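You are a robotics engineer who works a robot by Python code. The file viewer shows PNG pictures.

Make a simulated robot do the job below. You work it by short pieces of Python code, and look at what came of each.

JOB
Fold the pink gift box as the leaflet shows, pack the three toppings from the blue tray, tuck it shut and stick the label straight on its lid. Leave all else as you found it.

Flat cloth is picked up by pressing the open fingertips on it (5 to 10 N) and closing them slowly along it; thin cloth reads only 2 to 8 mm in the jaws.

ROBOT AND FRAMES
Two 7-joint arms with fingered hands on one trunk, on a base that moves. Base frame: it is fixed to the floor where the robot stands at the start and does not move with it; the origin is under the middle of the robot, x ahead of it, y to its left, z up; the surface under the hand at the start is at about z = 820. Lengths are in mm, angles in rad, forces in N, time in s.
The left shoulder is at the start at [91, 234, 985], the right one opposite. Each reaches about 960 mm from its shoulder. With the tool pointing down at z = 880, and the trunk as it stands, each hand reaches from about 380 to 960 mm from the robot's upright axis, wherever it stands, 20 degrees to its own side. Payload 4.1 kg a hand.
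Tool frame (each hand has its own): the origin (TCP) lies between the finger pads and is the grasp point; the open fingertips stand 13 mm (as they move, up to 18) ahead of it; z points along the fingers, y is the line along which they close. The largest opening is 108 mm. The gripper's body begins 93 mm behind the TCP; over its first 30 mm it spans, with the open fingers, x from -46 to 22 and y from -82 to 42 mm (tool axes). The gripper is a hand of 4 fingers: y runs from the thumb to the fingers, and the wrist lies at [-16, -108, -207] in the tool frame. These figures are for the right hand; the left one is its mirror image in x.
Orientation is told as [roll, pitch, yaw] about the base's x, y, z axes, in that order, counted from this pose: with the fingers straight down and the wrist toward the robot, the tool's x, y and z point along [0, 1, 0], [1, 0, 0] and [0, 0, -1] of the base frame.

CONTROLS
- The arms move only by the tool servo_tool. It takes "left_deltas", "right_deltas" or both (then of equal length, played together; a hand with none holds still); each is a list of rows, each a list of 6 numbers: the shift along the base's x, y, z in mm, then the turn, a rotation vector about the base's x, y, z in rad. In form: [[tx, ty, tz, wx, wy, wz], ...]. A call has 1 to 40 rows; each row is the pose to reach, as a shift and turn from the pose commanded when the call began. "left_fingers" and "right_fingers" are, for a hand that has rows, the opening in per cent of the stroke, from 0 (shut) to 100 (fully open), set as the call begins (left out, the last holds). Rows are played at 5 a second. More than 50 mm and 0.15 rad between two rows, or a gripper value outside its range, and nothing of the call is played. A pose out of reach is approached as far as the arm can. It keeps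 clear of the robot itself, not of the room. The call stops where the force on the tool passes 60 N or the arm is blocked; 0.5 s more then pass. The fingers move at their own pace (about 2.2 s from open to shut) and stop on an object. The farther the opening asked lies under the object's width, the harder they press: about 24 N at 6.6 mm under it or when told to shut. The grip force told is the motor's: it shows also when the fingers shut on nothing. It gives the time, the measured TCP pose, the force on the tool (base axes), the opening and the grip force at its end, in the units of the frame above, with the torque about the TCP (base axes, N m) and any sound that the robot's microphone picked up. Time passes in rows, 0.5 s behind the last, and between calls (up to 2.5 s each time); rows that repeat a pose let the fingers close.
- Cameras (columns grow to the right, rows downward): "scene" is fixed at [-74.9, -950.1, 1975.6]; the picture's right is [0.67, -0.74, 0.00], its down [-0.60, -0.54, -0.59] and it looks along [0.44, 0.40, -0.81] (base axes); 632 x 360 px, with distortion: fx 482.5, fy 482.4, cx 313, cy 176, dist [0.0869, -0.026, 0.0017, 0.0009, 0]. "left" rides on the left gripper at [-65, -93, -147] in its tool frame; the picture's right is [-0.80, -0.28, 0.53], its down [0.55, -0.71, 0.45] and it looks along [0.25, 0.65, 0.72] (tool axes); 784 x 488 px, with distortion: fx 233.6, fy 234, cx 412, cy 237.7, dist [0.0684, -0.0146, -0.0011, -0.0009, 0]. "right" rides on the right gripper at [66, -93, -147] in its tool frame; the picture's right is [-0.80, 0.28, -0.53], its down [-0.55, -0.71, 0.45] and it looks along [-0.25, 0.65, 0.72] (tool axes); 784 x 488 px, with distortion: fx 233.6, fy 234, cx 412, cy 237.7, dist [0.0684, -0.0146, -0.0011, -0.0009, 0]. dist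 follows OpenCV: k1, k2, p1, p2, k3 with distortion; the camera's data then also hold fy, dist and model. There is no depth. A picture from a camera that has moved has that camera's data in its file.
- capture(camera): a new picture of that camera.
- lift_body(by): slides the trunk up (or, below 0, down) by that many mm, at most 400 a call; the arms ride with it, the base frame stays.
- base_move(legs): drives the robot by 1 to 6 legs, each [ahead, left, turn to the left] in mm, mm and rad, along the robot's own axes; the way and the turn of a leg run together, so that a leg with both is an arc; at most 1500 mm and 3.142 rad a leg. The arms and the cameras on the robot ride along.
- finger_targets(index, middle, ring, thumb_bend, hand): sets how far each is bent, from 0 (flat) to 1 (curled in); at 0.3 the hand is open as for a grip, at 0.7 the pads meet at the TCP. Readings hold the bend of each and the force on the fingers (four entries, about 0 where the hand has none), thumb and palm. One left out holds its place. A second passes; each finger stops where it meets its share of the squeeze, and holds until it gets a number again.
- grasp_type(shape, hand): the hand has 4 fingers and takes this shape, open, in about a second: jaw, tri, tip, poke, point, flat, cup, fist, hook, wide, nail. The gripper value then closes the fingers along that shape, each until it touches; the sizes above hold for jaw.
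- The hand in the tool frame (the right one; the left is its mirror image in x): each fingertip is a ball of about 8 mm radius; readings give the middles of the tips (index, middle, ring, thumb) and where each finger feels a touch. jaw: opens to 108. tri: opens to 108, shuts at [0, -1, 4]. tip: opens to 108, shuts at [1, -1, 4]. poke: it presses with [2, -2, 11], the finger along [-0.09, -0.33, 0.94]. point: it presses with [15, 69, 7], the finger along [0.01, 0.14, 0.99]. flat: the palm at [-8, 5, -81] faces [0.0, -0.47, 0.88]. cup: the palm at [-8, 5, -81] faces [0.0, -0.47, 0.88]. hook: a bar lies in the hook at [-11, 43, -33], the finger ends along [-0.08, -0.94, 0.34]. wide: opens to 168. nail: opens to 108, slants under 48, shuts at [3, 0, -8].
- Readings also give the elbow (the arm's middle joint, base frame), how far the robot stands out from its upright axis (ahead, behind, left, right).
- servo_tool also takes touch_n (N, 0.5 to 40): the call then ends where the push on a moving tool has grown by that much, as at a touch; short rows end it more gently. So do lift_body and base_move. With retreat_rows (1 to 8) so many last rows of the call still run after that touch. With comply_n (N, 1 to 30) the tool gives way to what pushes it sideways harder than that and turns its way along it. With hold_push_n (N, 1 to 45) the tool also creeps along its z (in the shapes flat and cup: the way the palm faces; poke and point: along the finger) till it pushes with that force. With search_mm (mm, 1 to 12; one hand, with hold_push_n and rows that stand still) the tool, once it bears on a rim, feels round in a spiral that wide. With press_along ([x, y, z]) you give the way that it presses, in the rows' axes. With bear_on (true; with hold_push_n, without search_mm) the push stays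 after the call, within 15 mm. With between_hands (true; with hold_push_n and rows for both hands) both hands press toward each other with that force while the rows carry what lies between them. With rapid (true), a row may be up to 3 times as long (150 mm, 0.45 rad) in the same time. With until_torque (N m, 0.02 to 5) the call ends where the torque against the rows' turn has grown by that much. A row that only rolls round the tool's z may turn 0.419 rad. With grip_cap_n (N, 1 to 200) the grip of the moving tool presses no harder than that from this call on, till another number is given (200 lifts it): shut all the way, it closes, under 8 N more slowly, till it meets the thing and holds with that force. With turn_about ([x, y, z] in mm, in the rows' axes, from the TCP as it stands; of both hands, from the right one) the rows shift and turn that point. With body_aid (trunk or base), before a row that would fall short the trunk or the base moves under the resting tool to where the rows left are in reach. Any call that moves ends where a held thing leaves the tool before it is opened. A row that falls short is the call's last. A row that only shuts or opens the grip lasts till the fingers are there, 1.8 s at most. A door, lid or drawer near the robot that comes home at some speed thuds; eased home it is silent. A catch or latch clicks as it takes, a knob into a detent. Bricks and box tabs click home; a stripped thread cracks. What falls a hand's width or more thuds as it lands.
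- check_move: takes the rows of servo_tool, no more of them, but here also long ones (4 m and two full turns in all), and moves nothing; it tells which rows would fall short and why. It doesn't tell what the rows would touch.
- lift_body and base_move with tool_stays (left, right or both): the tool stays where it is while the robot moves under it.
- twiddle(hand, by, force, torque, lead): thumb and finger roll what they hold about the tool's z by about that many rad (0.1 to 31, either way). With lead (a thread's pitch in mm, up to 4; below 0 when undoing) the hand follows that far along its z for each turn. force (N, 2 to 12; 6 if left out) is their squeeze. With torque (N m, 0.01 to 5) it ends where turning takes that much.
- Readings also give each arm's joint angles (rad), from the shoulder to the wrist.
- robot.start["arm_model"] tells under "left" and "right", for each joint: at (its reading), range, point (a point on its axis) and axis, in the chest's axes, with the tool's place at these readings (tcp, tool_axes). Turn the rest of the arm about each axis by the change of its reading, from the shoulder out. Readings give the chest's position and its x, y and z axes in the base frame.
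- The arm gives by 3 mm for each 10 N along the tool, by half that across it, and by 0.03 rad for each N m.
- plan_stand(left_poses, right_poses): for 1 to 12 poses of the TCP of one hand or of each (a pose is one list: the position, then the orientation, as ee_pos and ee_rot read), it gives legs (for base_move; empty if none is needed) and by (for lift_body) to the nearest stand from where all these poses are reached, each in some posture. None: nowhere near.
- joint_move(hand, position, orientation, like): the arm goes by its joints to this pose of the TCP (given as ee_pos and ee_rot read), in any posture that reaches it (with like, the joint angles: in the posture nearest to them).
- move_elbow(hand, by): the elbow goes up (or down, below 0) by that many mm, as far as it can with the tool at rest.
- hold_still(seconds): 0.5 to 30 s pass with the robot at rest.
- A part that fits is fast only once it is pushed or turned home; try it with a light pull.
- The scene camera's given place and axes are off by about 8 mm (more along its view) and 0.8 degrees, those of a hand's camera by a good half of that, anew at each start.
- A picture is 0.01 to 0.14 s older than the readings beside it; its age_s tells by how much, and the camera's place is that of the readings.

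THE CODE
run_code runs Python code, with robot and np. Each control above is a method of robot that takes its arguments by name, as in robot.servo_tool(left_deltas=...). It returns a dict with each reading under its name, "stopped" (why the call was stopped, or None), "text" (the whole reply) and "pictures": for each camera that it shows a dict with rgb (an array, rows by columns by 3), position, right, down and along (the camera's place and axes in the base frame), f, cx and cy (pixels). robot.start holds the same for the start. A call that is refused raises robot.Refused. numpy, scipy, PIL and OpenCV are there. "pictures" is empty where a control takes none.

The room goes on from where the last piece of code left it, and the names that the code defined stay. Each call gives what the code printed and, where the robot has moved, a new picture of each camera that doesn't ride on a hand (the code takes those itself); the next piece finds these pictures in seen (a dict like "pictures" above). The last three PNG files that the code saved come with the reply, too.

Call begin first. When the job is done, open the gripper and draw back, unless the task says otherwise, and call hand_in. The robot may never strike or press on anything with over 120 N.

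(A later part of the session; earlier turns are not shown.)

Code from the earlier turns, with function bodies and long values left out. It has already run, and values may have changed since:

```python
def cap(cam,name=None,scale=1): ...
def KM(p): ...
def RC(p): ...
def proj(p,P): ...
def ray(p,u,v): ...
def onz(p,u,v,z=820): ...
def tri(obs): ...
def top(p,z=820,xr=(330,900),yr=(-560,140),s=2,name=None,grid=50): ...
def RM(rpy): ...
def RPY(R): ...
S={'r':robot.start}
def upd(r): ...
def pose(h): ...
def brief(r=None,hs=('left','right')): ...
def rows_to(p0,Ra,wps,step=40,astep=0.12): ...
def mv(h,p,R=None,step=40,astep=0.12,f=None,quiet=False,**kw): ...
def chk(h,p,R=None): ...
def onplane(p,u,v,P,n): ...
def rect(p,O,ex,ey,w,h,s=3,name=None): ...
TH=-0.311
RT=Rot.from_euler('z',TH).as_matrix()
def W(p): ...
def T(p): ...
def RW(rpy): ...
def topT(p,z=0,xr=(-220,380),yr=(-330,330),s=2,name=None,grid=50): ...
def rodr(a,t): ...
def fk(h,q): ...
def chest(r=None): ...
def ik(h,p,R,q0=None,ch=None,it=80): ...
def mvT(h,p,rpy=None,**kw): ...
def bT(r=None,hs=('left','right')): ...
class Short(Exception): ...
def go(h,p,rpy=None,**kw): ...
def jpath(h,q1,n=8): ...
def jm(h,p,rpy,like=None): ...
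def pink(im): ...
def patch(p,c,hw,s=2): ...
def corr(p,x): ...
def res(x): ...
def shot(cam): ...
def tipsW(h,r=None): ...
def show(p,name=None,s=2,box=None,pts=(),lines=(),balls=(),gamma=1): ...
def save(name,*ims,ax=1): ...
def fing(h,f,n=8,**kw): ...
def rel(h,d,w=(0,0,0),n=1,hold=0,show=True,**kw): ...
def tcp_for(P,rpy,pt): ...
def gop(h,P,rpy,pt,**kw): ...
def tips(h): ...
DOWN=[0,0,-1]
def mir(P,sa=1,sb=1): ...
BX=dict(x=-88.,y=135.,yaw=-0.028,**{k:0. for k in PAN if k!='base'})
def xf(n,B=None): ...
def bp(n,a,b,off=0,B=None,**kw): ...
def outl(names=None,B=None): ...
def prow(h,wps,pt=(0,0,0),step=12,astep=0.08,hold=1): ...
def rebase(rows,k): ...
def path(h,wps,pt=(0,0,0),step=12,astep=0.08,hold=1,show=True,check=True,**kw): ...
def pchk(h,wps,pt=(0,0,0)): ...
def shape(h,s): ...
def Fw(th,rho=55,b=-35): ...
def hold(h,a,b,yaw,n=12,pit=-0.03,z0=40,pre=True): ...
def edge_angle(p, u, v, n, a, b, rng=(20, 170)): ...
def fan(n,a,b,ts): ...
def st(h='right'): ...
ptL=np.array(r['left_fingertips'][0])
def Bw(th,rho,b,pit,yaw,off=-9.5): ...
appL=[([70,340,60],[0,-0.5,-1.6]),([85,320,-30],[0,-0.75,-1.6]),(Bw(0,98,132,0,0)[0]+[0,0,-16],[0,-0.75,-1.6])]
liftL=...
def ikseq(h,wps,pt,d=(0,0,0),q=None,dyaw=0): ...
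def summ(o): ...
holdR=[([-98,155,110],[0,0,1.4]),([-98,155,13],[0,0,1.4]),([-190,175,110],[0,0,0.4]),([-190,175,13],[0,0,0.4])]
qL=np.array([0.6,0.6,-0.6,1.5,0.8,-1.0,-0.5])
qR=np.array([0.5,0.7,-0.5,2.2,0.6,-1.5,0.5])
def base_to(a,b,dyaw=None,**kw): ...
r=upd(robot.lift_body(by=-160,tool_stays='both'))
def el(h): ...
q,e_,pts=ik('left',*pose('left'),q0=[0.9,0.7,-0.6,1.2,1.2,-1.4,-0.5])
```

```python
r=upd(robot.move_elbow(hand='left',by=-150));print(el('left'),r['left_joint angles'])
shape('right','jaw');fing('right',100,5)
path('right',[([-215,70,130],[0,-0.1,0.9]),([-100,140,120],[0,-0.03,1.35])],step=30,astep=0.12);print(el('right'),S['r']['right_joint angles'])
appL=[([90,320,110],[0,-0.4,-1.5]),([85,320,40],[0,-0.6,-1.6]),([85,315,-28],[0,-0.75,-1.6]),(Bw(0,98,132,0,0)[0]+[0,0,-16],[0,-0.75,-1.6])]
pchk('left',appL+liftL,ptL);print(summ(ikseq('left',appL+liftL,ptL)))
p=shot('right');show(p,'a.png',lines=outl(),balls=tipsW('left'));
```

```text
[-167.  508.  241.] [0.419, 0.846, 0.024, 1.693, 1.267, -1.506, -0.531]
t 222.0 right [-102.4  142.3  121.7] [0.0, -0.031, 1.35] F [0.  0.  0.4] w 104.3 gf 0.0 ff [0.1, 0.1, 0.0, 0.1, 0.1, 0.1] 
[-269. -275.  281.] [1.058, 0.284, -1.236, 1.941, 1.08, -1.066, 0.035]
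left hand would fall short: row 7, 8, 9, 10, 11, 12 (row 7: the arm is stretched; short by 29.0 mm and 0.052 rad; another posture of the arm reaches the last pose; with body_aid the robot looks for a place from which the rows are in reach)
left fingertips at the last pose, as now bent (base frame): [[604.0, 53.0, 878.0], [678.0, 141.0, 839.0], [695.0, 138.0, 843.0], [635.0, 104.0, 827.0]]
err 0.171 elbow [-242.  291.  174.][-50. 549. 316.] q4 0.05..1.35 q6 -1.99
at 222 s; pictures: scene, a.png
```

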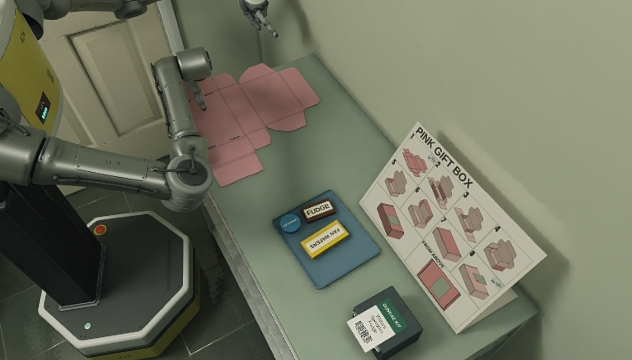

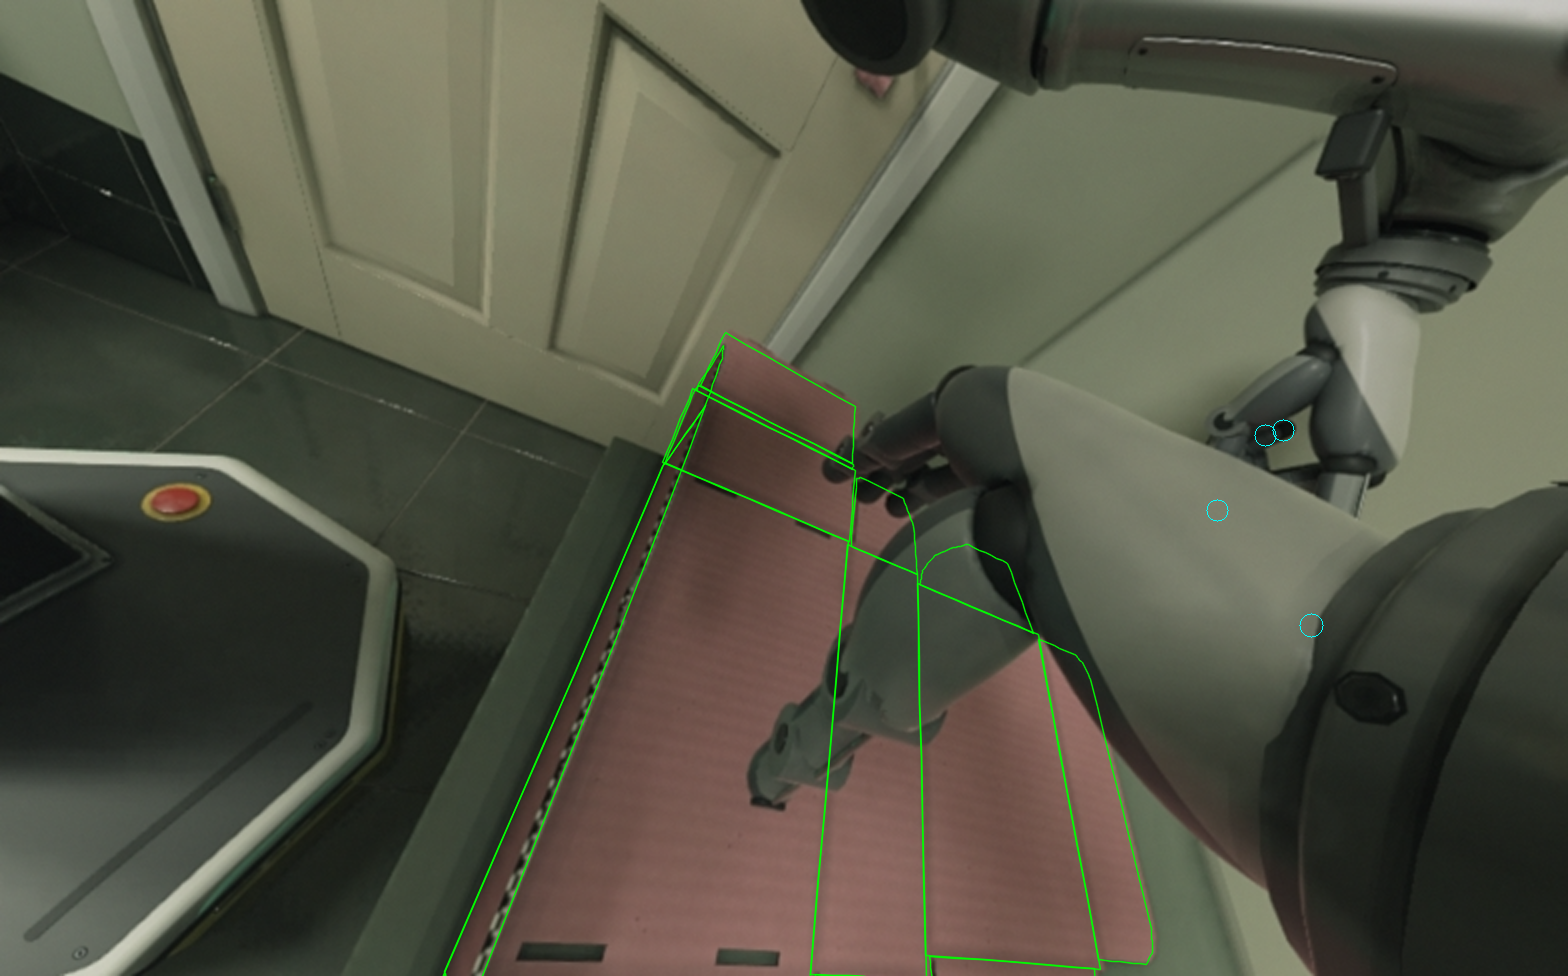

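```python
print(T(chest()[0]))
for o,w in zip(ikseq('left',appL+liftL,ptL,q=qL),appL+liftL): print(np.round(w[0]),round(o[0],3),o[1].round(),o[2].round(),o[3])
print()
for o,w in zip(ikseq('left',appL+liftL,ptL),appL+liftL): print(np.round(w[0]),round(o[0],3),o[1].round(),o[2].round(),o[3])
```

```text
[-570.47  115.36  451.9 ]
[ 90 320 110] 0.0 [-233.  598.  272.] [100. 588. 190.] [ 0.14  1.07 -0.05  1.32  2.1  -1.31 -1.45]
[ 85 320  40] 0.001 [-160.  503.  237.] [122. 596.  65.] [ 0.43  0.84 -0.09  0.62  2.07 -1.65 -1.91]
[ 85 315 -28] 0.166 [-141.  452.  222.] [ 80. 582.  -8.] [ 0.4   0.61  0.51  0.58  1.58 -1.83 -1.97]
[ 88. 262. -24.] 0.112 [-132.  426.  218.] [ 96. 533. -16.] [ 0.44  0.55  0.47  0.58  1.58 -1.77 -1.96]
[ 88. 262.  -8.] 0.081 [-128.  427.  223.] [104. 535.  -7.] [ 0.45  0.56  0.47  0.58  1.58 -1.78 -1.94]
[ 87. 260.  13.] 0.041 [-123.  427.  229.] [114. 535.   4.] [ 0.47  0.57  0.47  0.58  1.58 -1.79 -1.92]
[ 79. 245.  33.] 0.001 [-138.  422.  209.] [130. 520.  17.] [ 0.55  0.59  0.44  0.47  1.56 -1.83 -1.96]
[ 64. 226.  42.] 0.0 [-172.  417.  174.] [128. 497.  26.] [ 0.45  0.52  0.45  0.76  1.59 -1.85 -1.8 ]
[ 38. 222.  45.] 0.0 [-196.  418.  155.] [115. 490.  29.] [ 0.38  0.48  0.45  0.91  1.61 -1.88 -1.73]
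[ 22. 222.  52.] 0.0 [-225.  425.  138.] [100. 490.  49.] [ 0.3   0.46  0.46  1.11  1.61 -1.87 -1.63]
[  8. 222.  57.] 0.0 [-251.  435.  128.] [ 86. 490.  82.] [ 0.22  0.45  0.44  1.31  1.58 -1.85 -1.52]

[ 90 320 110] 0.001 [-242.  549.  205.] [100. 588. 190.] [ 0.15  0.82  0.29  1.35  1.76 -1.57 -1.35]
[ 85 320  40] 0.001 [-167.  487.  217.] [122. 596.  65.] [ 0.42  0.75  0.23  0.66  1.78 -1.74 -1.85]
[ 85 315 -28] 0.171 [-188.  456.  178.] [ 77. 577.  -4.] [ 0.51  0.66  0.47  0.33  1.55 -1.81 -2.11]
[ 88. 262. -24.] 0.119 [-179.  431.  174.] [ 93. 530. -12.] [ 0.55  0.6   0.44  0.33  1.56 -1.76 -2.09]
[ 88. 262.  -8.] 0.09 [-174.  432.  178.] [100. 532.  -3.] [ 0.56  0.61  0.44  0.33  1.56 -1.78 -2.08]
[ 87. 260.  13.] 0.044 [-151.  431.  199.] [113. 535.   5.] [ 0.64  0.65  0.43  0.2   1.53 -1.79 -2.12]
[ 79. 245.  33.] 0.001 [-112.  417.  238.] [130. 520.  17.] [ 0.65  0.63  0.42  0.26  1.52 -1.82 -2.08]
[ 64. 226.  42.] 0.014 [-88. 407. 270.] [132. 498.  23.] [ 0.76  0.63  0.69  0.05  1.16 -1.84 -2.19]
[ 38. 222.  45.] 0.012 [-83. 366. 261.] [119. 489.  26.] [ 0.93  0.53  2.55  0.38 -0.85 -1.99 -2.41]
[ 22. 222.  52.] 0.058 [-68. 335. 280.] [111. 486.  44.] [ 1.02  0.49  2.55  0.57 -0.95 -1.99 -2.51]
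[  8. 222.  57.] 0.035 [-50. 291. 316.] [ 88. 484.  84.] [ 1.16  0.43  2.55  0.88 -1.1  -1.99 -2.68]
at 222 s; pictures: none, as the robot has not moved
```

```python
for k in range(3):
    r=upd(robot.lift_body(by=-45,tool_stays='both'));print(T(chest()[0]),el('left'),el('right'),r['stopped'])
bT()
print(S['r']['left_joint angles'],S['r']['right_joint angles'])
pchk('left',appL+liftL,ptL);print(summ(ikseq('left',appL+liftL,ptL)))
```

```text
[-569.96  115.74  408.1 ] [-154.  515.  216.] [-256. -277.  262.] None
[-570.09  115.8   362.  ] [-138.  511.  190.] [-244. -279.  243.] None
[-570.52  116.82  317.3 ] [-125.  511.  170.] [-232. -283.  227.] None
t 226.0 left [168.8 297.7 152.3] [0.001, -0.001, -1.199] F [-1.  -0.2 -0.2] w 62.9 gf 0.2 ff [0.0, 0.1, 0.0, 0.0, 0.0, 0.0] 
t 226.0 right [-100.9  142.6  120.6] [-0.003, -0.032, 1.349] F [-0.8  0.7  0.4] w 104.3 gf 0.0 ff [0.0, 0.0, 0.0, 0.0, 0.1, 0.0] 
[0.595, 0.956, 0.08, 1.747, 1.393, -1.695, -0.368] [1.258, 0.316, -1.054, 2.035, 1.283, -1.201, 0.148]
every row is in reach
left fingertips at the last pose, as now bent (base frame): [[605.0, 54.0, 876.0], [680.0, 142.0, 837.0], [696.0, 139.0, 841.0], [636.0, 105.0, 825.0]]
err 0.001 elbow [-253.  473.   25.][-189.  564.   94.] q4 0.86..1.64 q6 -1.82
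at 226 s; pictures: scene
```

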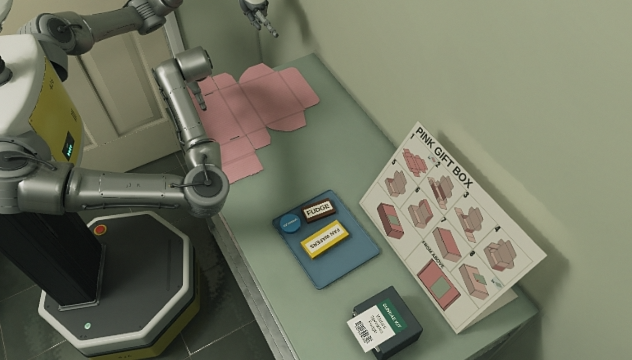

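```python
print('door corner',T(onz(p,333,222,0)),T(onz(p,130,158,0)),'handle',T(onplane(p,437,42,W([0,720,0]),RT[:,1])))
hold('right',-5,15,1.4,n=15,pre=False) if False else None
P=bp('base',-5,15);path('right',[([P[0],P[1],100],[0,-0.03,1.4]),([P[0],P[1],40],None)],step=20,show=False)
hold('right',-5,15,1.43,n=15);print(tips('right'))
ptL=shape('left','flat')[0];r=upd(robot.hold_still(seconds=2));ptL=np.array(r['left_fingertips'][0]);print(r['left_fingertips'])
appL=[([110,320,110],[0,-0.4,-1.5]),([110,330,40],[0,-0.6,-1.6]),([110,330,-28],[0,-0.75,-1.6]),(Bw(0,120,147,0,0)[0]+[0,0,-16],[0,-0.75,-1.6])]
path('left',appL[:3],ptL,step=20);print(el('left'),tips('left'))
path('left',appL[3:],ptL,step=8,touch_n=3);print(el('left'),tips('left'))
show(shot('left'),'a.png',lines=outl(),s=1.6);show(shot('right'),'b.png',lines=outl(),s=1.6);
```

```text
door corner [ -81.19  863.74 -820.  ] [-823.97  776.28 -820.  ] handle [-98.78 720.   129.15]
t 232.3 right [-91.7 149.8  13.7] [-0.007, -0.033, 1.401] F [-1.2 -3.7 16.9] w 101.9 gf 0.1 ff [0.1, 8.9, 0.1, 0.0, 8.0, 0.1] 
[[-90.43 211.77  11.86]
 [-70.76 209.25  10.82]
 [-55.43 206.56  15.83]
 [-94.44  89.66  10.98]]
[[-13.0, 103.1, -26.6], [12.2, 114.0, -20.5], [35.2, 104.9, -26.3], [-14.8, 52.3, -30.4]]
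t 240.2 left [ 123.6  387.2 -118.8] [0.002, -0.75, -1.6] F [-0.1  0.6  1. ] w 103.8 gf 0.1 ff [0.0, 0.1, 0.0, 0.1, 0.0, 0.0] 
[-125.  467.  120.] [[108.92 330.29 -29.08]
 [133.77 317.46 -26.08]
 [157.06 327.43 -28.  ]
 [108.27 370.09 -60.93]]
t 243.8 left [ 124.5  333.4 -113.5] [-0.001, -0.752, -1.599] F [ 0.2  1.  -0.1] w 103.8 gf 0.0 ff [0.0, 1.1, 0.1, 0.0, 0.0, 0.1] 
[-174.  458.   61.] [[109.87 276.65 -23.64]
 [134.5  263.21 -19.83]
 [158.01 273.74 -22.66]
 [109.2  316.38 -55.56]]
at 244 s; pictures: scene, a.png, b.png
```

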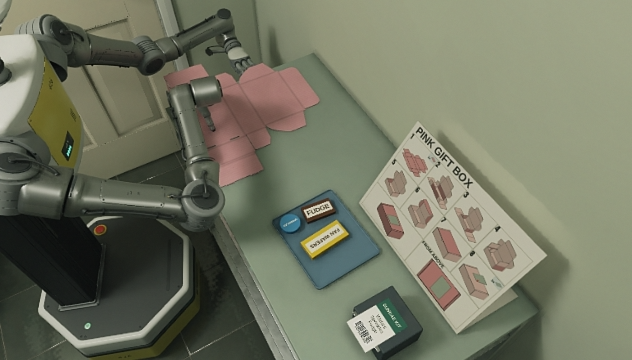

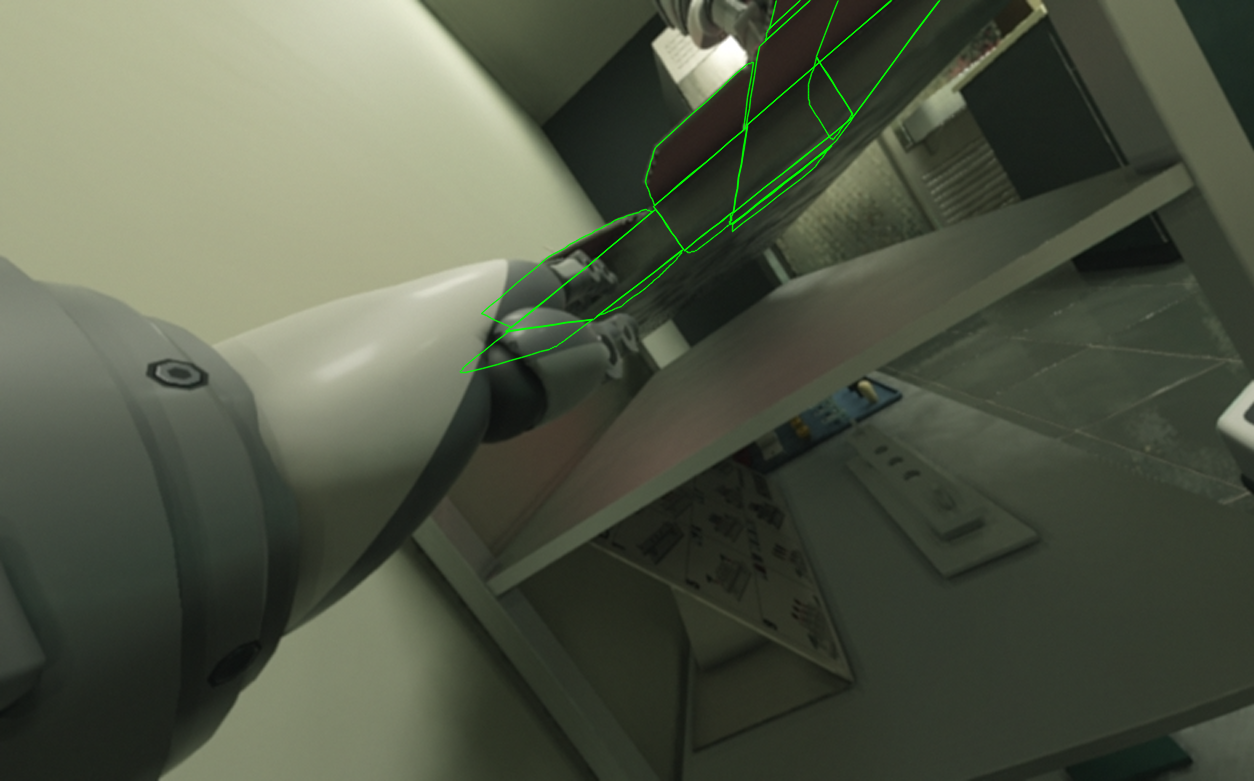

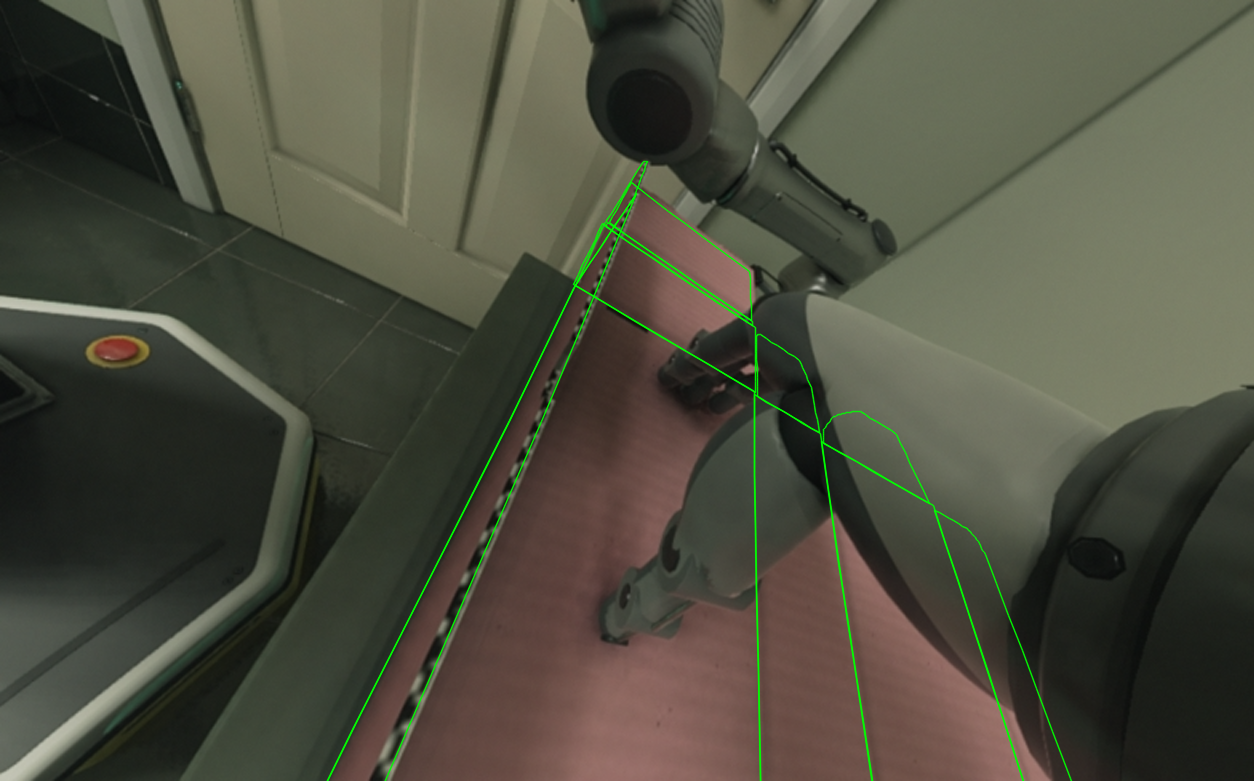

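```python
def st(h='right',*a):
    r=S['r'];print(*a,tips(h)[0].round(),r[h+'_finger forces'],(np.array(r[h+'_contact_force'])@RT).round(1),r.get(h+'_touch'),'el',el(h))
rel('left',[0,4,0],show=False)
for w in [Bw(0,120,150,-0.75,-1.6),Bw(7,120,150,-0.75,-1.6),Bw(14,118,145,-0.75,-1.6),Bw(22,112,125,-0.75,-1.62),Bw(35,95,104,-0.75,-1.66)]:
    path('left',[w],ptL,step=6,show=False,hold=2,check=False);st('left')
BX['B']=35
show(shot('left'),'a.png',lines=outl(),s=1.6);show(shot('right'),'b.png',lines=outl(),s=1.6);bT(hs=('right',))
```

```text
[110. 279.  -8.] [0.1, 0.5, 0.1, 0.1, 0.0, 0.0] [-0.5  0.3 -0.7] [None, [10.7, 108.1, -41.2], None, None] el [-178.  462.   63.]
[112. 281.   5.] [0.0, 1.0, 0.0, 0.1, 0.0, 0.0] [-0.3 -0.2 -0.7] [None, [7.1, 118.8, -28.3], None, None] el [-177.  474.   62.]
[108. 274.  22.] [0.3, 1.5, 0.0, 0.0, 0.0, 0.0] [ 0.4  0.8 -1.7] [[-16.2, 106.1, -31.0], [7.1, 117.5, -27.0], None, None] el [-191.  478.   55.]
[100. 253.  33.] [2.6, 0.1, 0.1, 0.1, 0.0, 0.0] [ 1.8  0.9 -2.9] [[-16.8, 105.5, -31.1], None, None, None] el [-203.  472.   46.]
[ 70. 236.  56.] [2.8, 0.0, 0.0, 0.0, 0.0, 0.1] [ 2.4  1.  -2.3] [[-18.7, 111.8, -38.5], None, None, None] el [-220.  471.   34.]
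t 252.9 right [-92.1 150.4  12.9] [-0.007, -0.028, 1.406] F [-0.7 -2.1 14.7] w 101.8 gf 0.0 ff [0.0, 6.8, 0.0, 0.0, 8.6, 0.0]
at 254 s; pictures: scene, a.png, b.png
```

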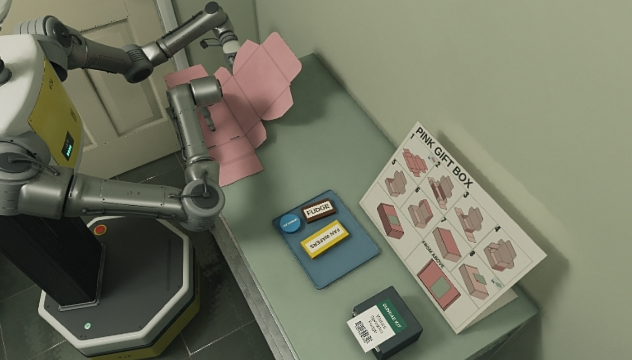

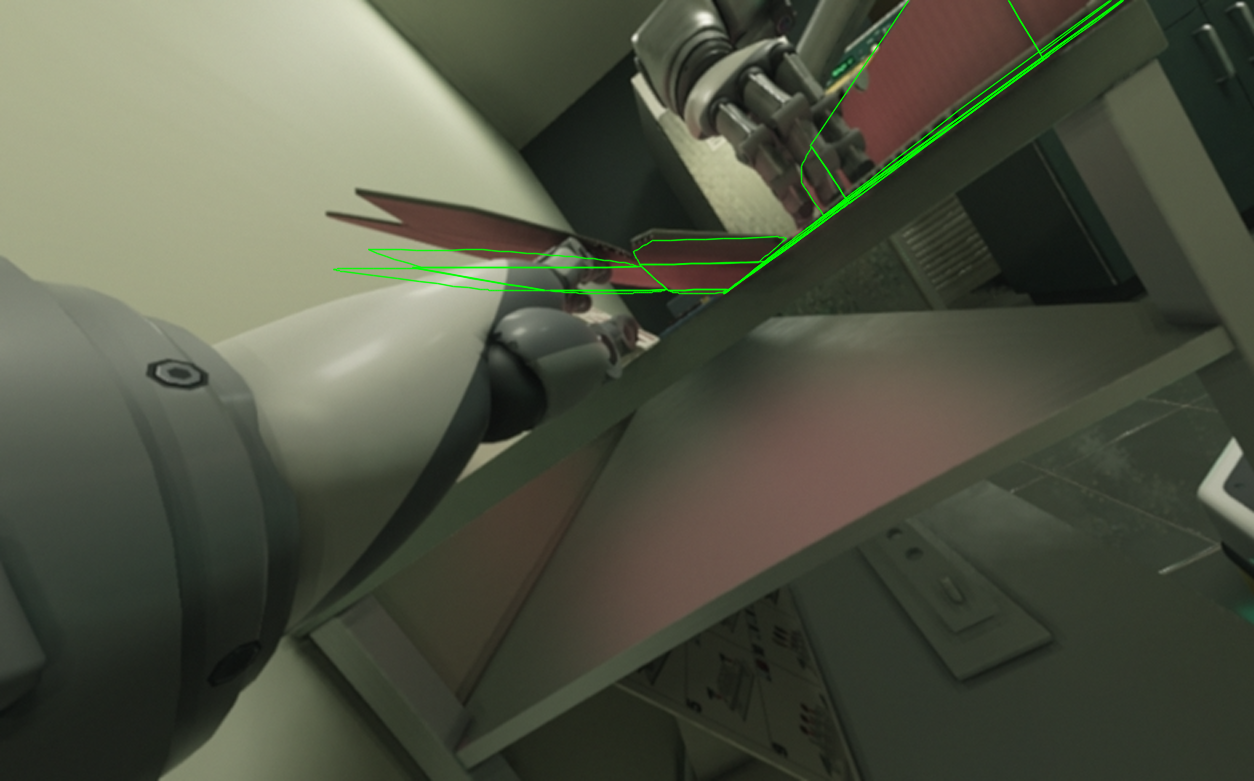

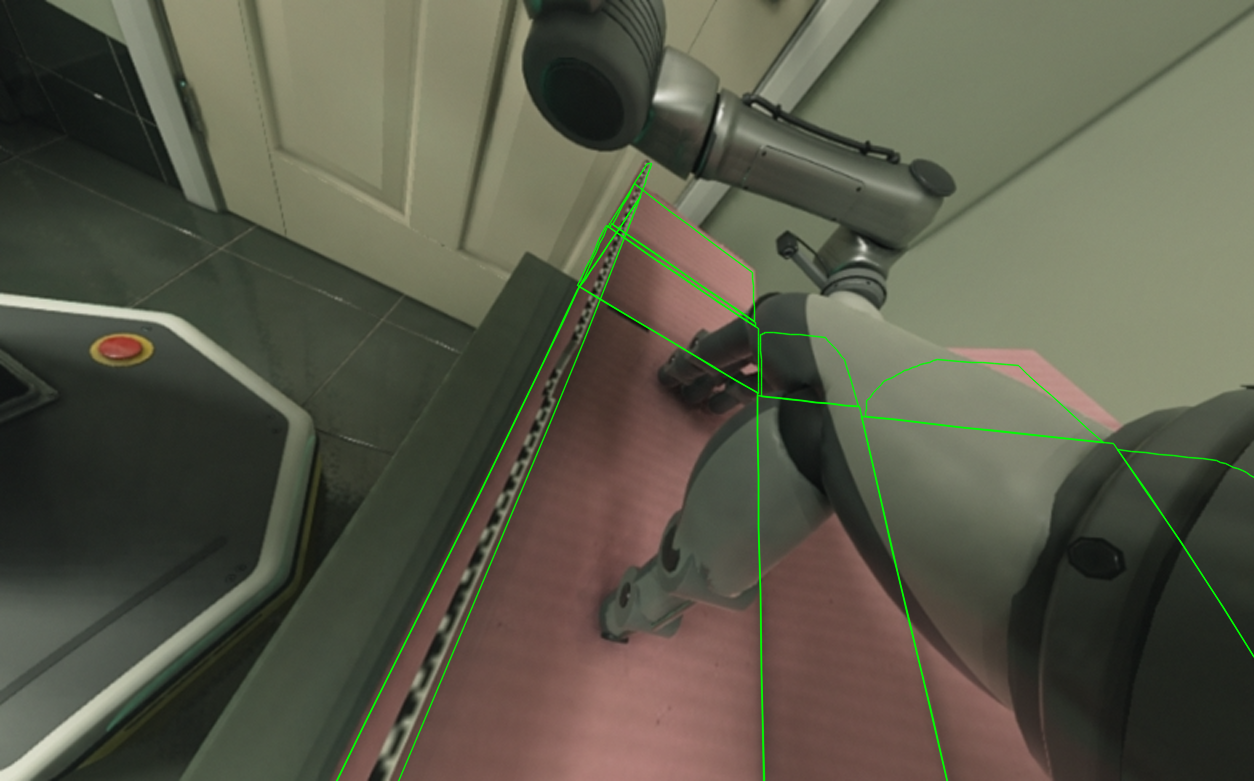

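```python
for w in [Bw(48,76,100,-0.72,-1.72),Bw(60,64,98,-0.66,-1.76),Bw(72,60,92,-0.58,-1.78)]:
    path('left',[w],ptL,step=6,show=False,hold=2,check=False);st('left')
BX['B']=72
show(shot('left'),'a.png',lines=outl(),s=1.6);show(shot('right'),'b.png',lines=outl(),s=1.6);bT(hs=('right',))
```

```text
[ 46. 232.  51.] [3.8, 0.1, 0.0, 0.0, 0.1, 0.0] [ 2.6  0.  -4.1] [[-21.1, 98.2, -45.7], None, None, None] el [-230.  486.   32.]
[ 31. 228.  54.] [3.3, 0.0, 0.1, 0.1, 0.0, 0.1] [ 4.3  0.4 -0.2] [[-18.8, 106.6, -32.2], None, None, None] el [-235.  500.   40.]
[ 17. 226.  54.] [4.2, 0.1, 0.0, 0.1, 0.1, 0.0] [ 3.7 -0.3 -2.2] [[-18.6, 105.6, -29.6], None, None, None] el [-244.  510.   40.]
t 259.9 right [-92.3 150.8  12.9] [-0.005, -0.027, 1.407] F [-0.9 -0.6 14.5] w 101.6 gf 0.1 ff [0.0, 6.2, 0.1, 0.0, 8.6, 0.0]
at 261 s; pictures: scene, a.png, b.png
```

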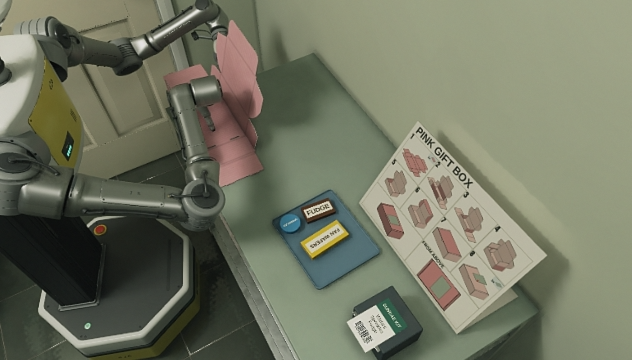

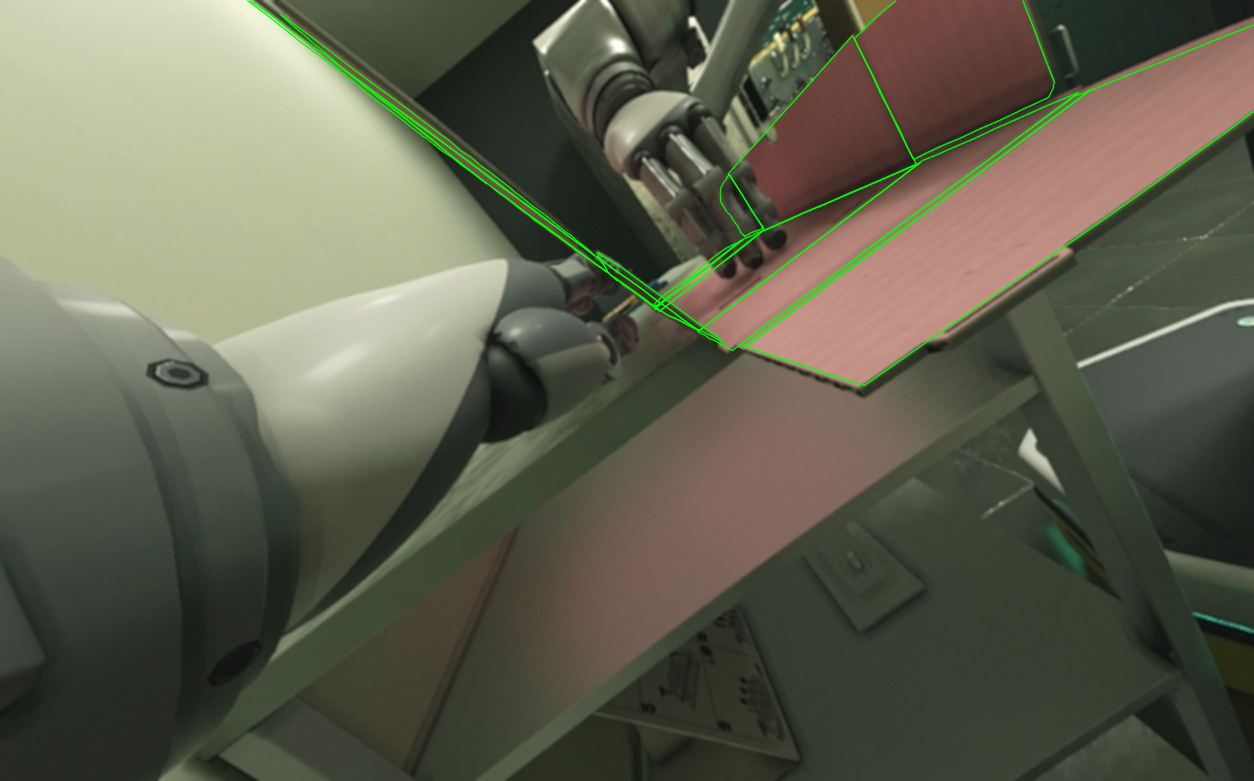

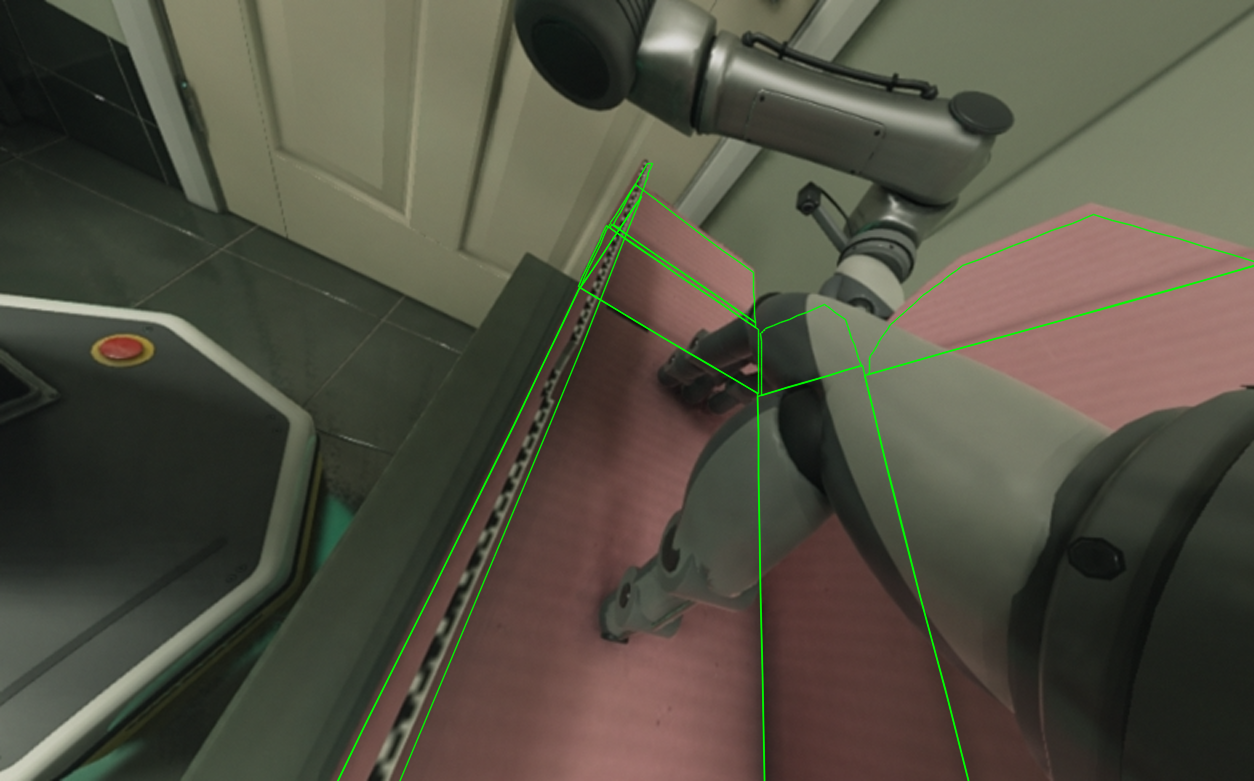

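```python
path('left',[Bw(84,58,88,-0.5,-1.78)],ptL,step=6,show=False,hold=2,check=False);st('left')
path('left',[Bw(70,58,88,-0.5,-1.78),Bw(55,62,88,-0.45,-1.78),Bw(45,66,88,-0.4,-1.78)],ptL,step=6,show=False,hold=2,check=False);st('left')
rel('right',[0,0,20],n=2,show=False)
ptRj=np.array([0,61.5,4.])
P=bp('base',-40,50)
wps=[(T(pose('right')[0]+pose('right')[1]@ptRj)+[0,0,80],None),([P[0],P[1],110],[0,-0.12,0.15]),([P[0],P[1],20],None)]
path('right',wps,ptRj,step=20,astep=0.1);print(el('right'),S['r']['right_joint angles'],tips('right'))
show(shot('left'),'a.png',lines=outl(B=dict(BX,B=55)),s=1.6);show(shot('right'),'b.png',lines=outl(B=dict(BX,B=55)),s=1.6);
```

```text
[  3. 220.  67.] [2.5, 0.0, 0.0, 0.1, 0.0, 0.0] [3.1 0.3 0.7] [[-19.2, 113.8, -31.5], None, None, None] el [-247.  524.   48.]
[ 39. 219.  40.] [0.1, 0.1, 0.1, 0.1, 0.0, 0.1] [ 0.2 -1.4 -0.4] None el [-215.  513.   60.]
t 272.3 right [-188.2  177.6   16.6] [-0.002, -0.118, 0.156] F [-0.2 -0.2  0.2] w 106.7 gf 0.0 ff [0.2, 0.0, 0.0, 0.0, 0.1, 0.1] 
[-205. -181.  237.] [1.401, 0.073, -1.731, 2.257, 0.428, -1.731, 1.993] [[-129.13  196.23   20.01]
 [-125.14  176.51   20.26]
 [-123.19  161.33   23.86]
 [-247.25  162.17    7.5 ]]
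at 272 s; pictures: scene, a.png, b.png
```

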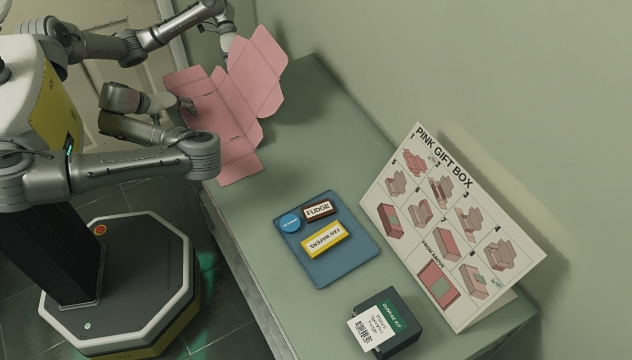

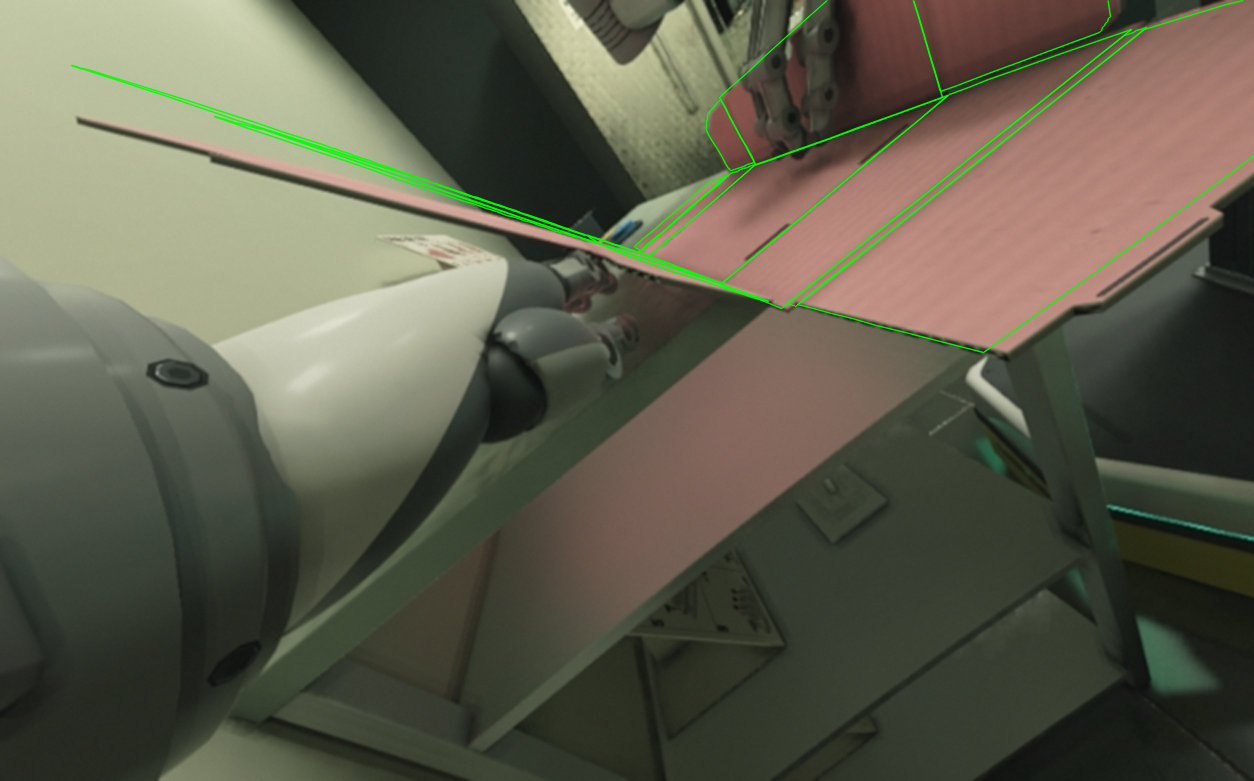

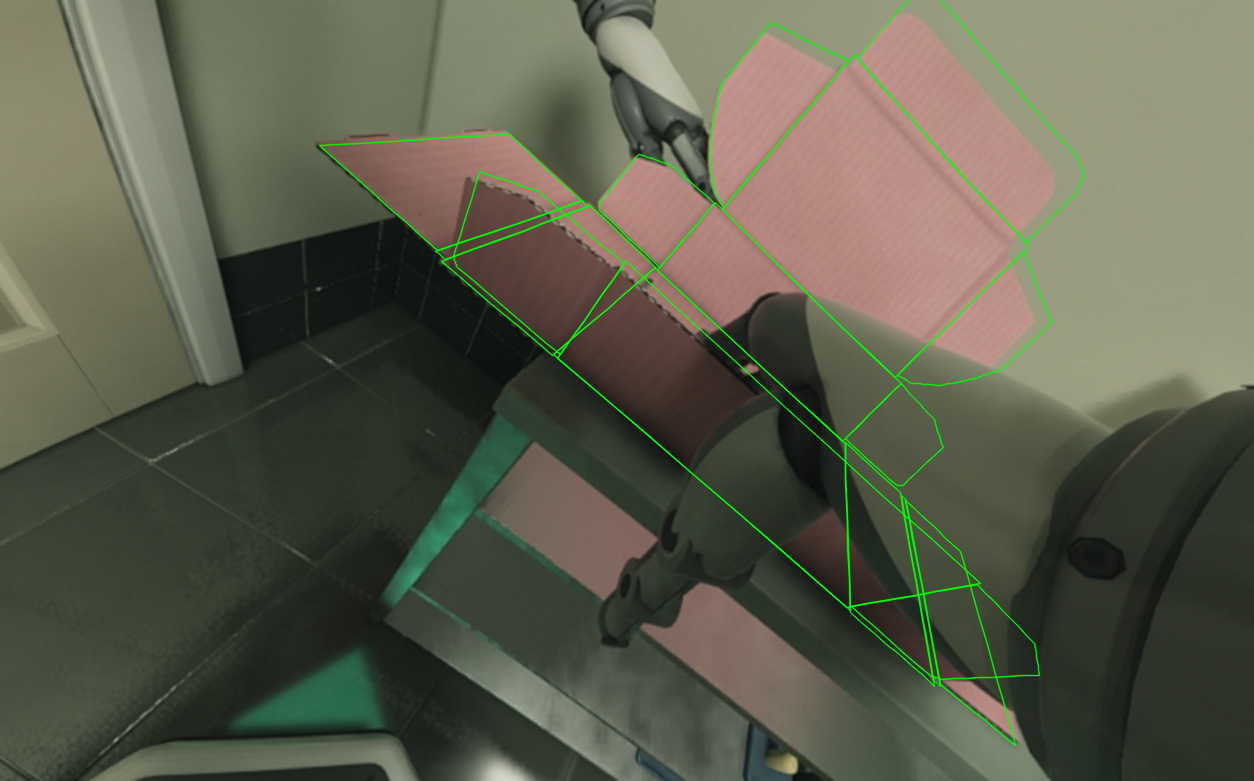

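```python
def press(h,n=12,d=14):
    rel(h,[0,0,-d],n=int(d/2),touch_n=2,show=False)
    return rel(h,[0,0,0],n=8,hold_push_n=n,bear_on=True,press_along=DOWN)
press('right',15);print(tips('right'))
for w in [Bw(55,60,70,-0.35,-1.85),Bw(70,56,56,-0.35,-1.85),Bw(85,55,52,-0.3,-1.85),Bw(98,55,52,-0.22,-1.82),Bw(110,55,52,-0.14,-1.8)]:
    path('left',[w],ptL,step=6,show=False,hold=2,check=False);st('left')
BX['B']=110
show(shot('left'),'a.png',lines=outl(),s=1.6);show(shot('right'),'b.png',lines=outl(),s=1.6);bT(hs=('right',))
```

```text
t 275.9 right [-188.1  178.     4.8] [-0.003, -0.151, 0.153] F [-3.1 -0.7 14.4] w 104.5 gf 0.0 ff [0.1, 14.2, 0.0, 0.0, 0.0, 0.0] 
[[-129.12  196.37   10.22]
 [-125.2   176.64   10.52]
 [-123.41  161.44   14.12]
 [-246.87  162.74   -6.3 ]]
[ 29. 199.  46.] [0.9, 0.1, 0.1, 0.1, 0.1, 0.0] [0.8 0.5 0.2] [[-17.3, 107.3, -34.1], None, None, None] el [-204.  520.   81.]
[ 14. 188.  56.] [1.3, 0.0, 0.1, 0.0, 0.0, 0.0] [ 2.1 -0.2 -0.7] [[-19.8, 97.8, -48.8], None, None, None] el [-207.  523.   74.]
[  6. 183.  54.] [2.9, 0.0, 0.1, 0.0, 0.0, 0.1] [ 3.   0.7 -0.8] [[-16.9, 107.9, -24.5], None, None, None] el [-213.  530.   80.]
[-11. 184.  56.] [3.4, 0.0, 0.0, 0.0, 0.1, 0.0] [ 2.9 -0.1 -1. ] [[-17.7, 109.8, -25.2], None, None, None] el [-227.  547.   80.]
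[-21. 184.  59.] [3.0, 0.0, 0.0, 0.0, 0.0, 0.0] [ 2.9 -0.5 -0.9] [[-18.2, 109.6, -26.0], None, None, None] el [-230.  556.   91.]
t 282.9 right [-188.3  177.9    4.8] [-0.001, -0.151, 0.153] F [-3.8 -0.3 14.8] w 103.9 gf 0.0 ff [0.0, 14.8, 0.1, 0.0, 0.0, 0.0]
at 283 s; pictures: scene, a.png, b.png
```

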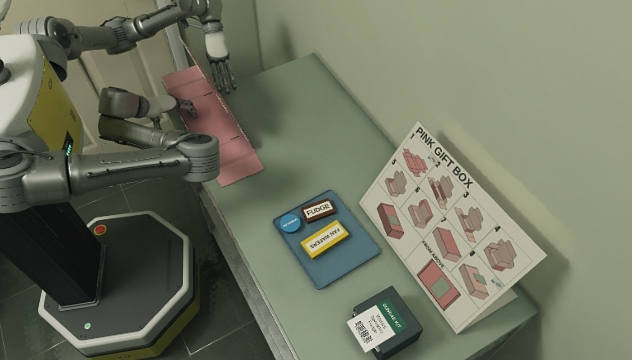

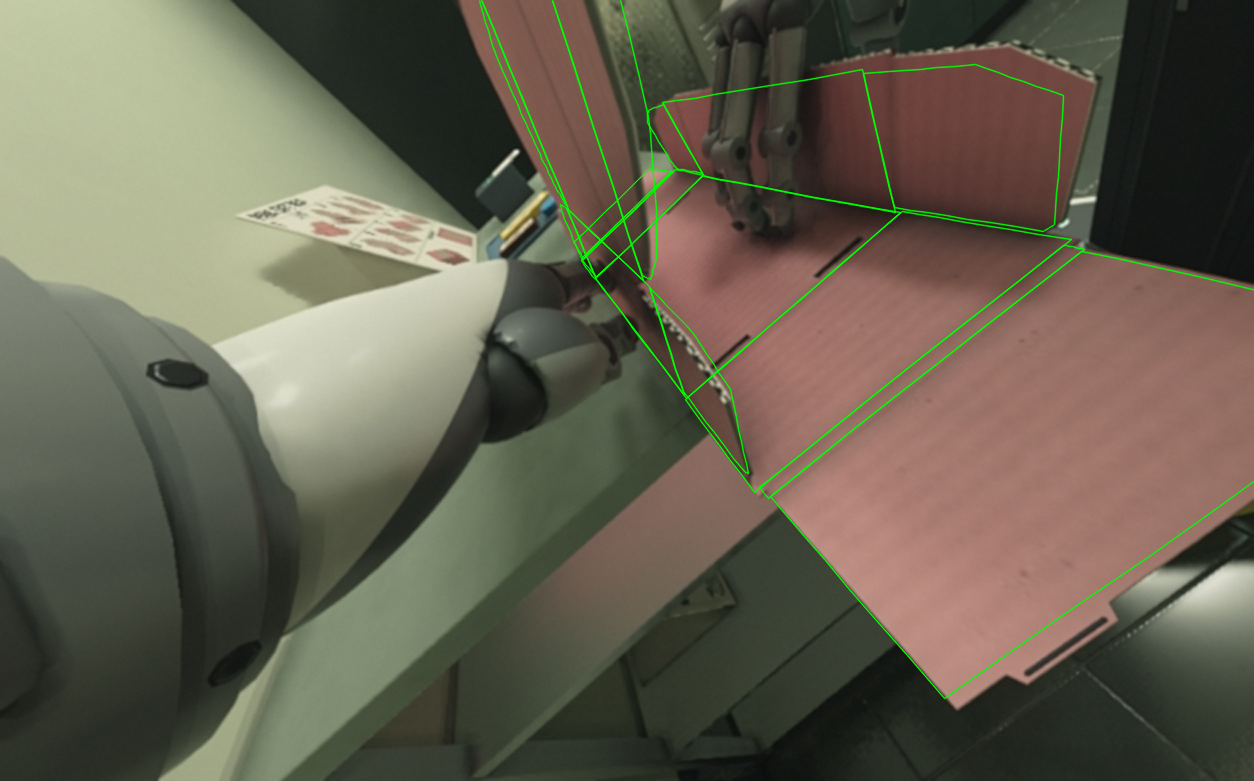

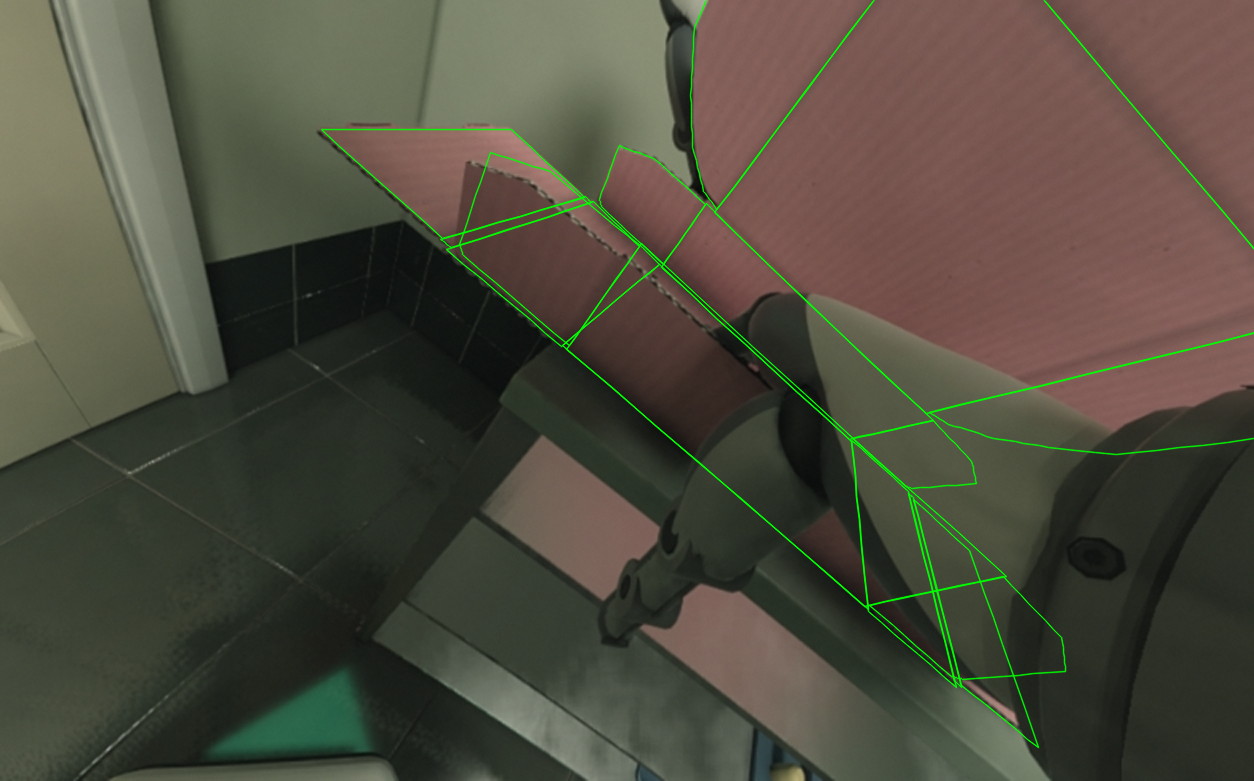

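```python
for w in [Bw(122,55,52,-0.1,-1.8),Bw(130,54,52,-0.08,-1.8),Bw(137,53,52,-0.05,-1.8)]:
    path('left',[w],ptL,step=6,show=False,hold=2,check=False);st('left')
BX['B']=135
a=show(shot('left'),lines=outl(['B','lid','dL','eBL','F','eFL','tuck']),s=1.2);bT(hs=('right',))
path('left',[Bw(120,55,52,-0.05,-1.8),Bw(100,55,52,-0.05,-1.8),Bw(85,55,52,-0.05,-1.8),Bw(70,55,60,-0.05,-1.8)],ptL,step=8,show=False,hold=2,check=False);st('left')
BX['B']=90
b=show(shot('left'),lines=outl(['B','lid','dL','eBL','F','eFL','tuck']),s=1.2);save('a.png',a,b);show(shot('right'),'b.png',lines=outl(),s=1.6);
```

```text
[-34. 184.  55.] [3.4, 0.1, 0.0, 0.0, 0.0, 0.1] [ 4.3 -0.2  0.2] [[-18.6, 108.1, -25.4], None, None, None] el [-238.  563.   90.]
[-42. 184.  52.] [3.7, 0.0, 0.1, 0.0, 0.0, 0.0] [3.2 0.7 1.5] [[-17.0, 104.9, -24.0], None, None, None] el [-239.  565.   91.]
[-45. 184.  47.] [4.3, 0.0, 0.0, 0.0, 0.1, 0.0] [ 2.6 -0.9  3.8] [[-16.7, 104.8, -23.5], None, None, None] el [-238.  566.   94.]
t 286.9 right [-188.4  178.     4.8] [-0.001, -0.151, 0.155] F [-3.3 -0.5 14.1] w 104.0 gf 0.0 ff [0.0, 14.6, 0.0, 0.0, 0.1, 0.1] 
[ 16. 194.  43.] [0.1, 0.0, 0.1, 0.1, 0.0, 0.1] [-0.4 -0.  -0.3] None el [-196.  548.  111.]
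at 290 s; pictures: scene, a.png, b.png
```

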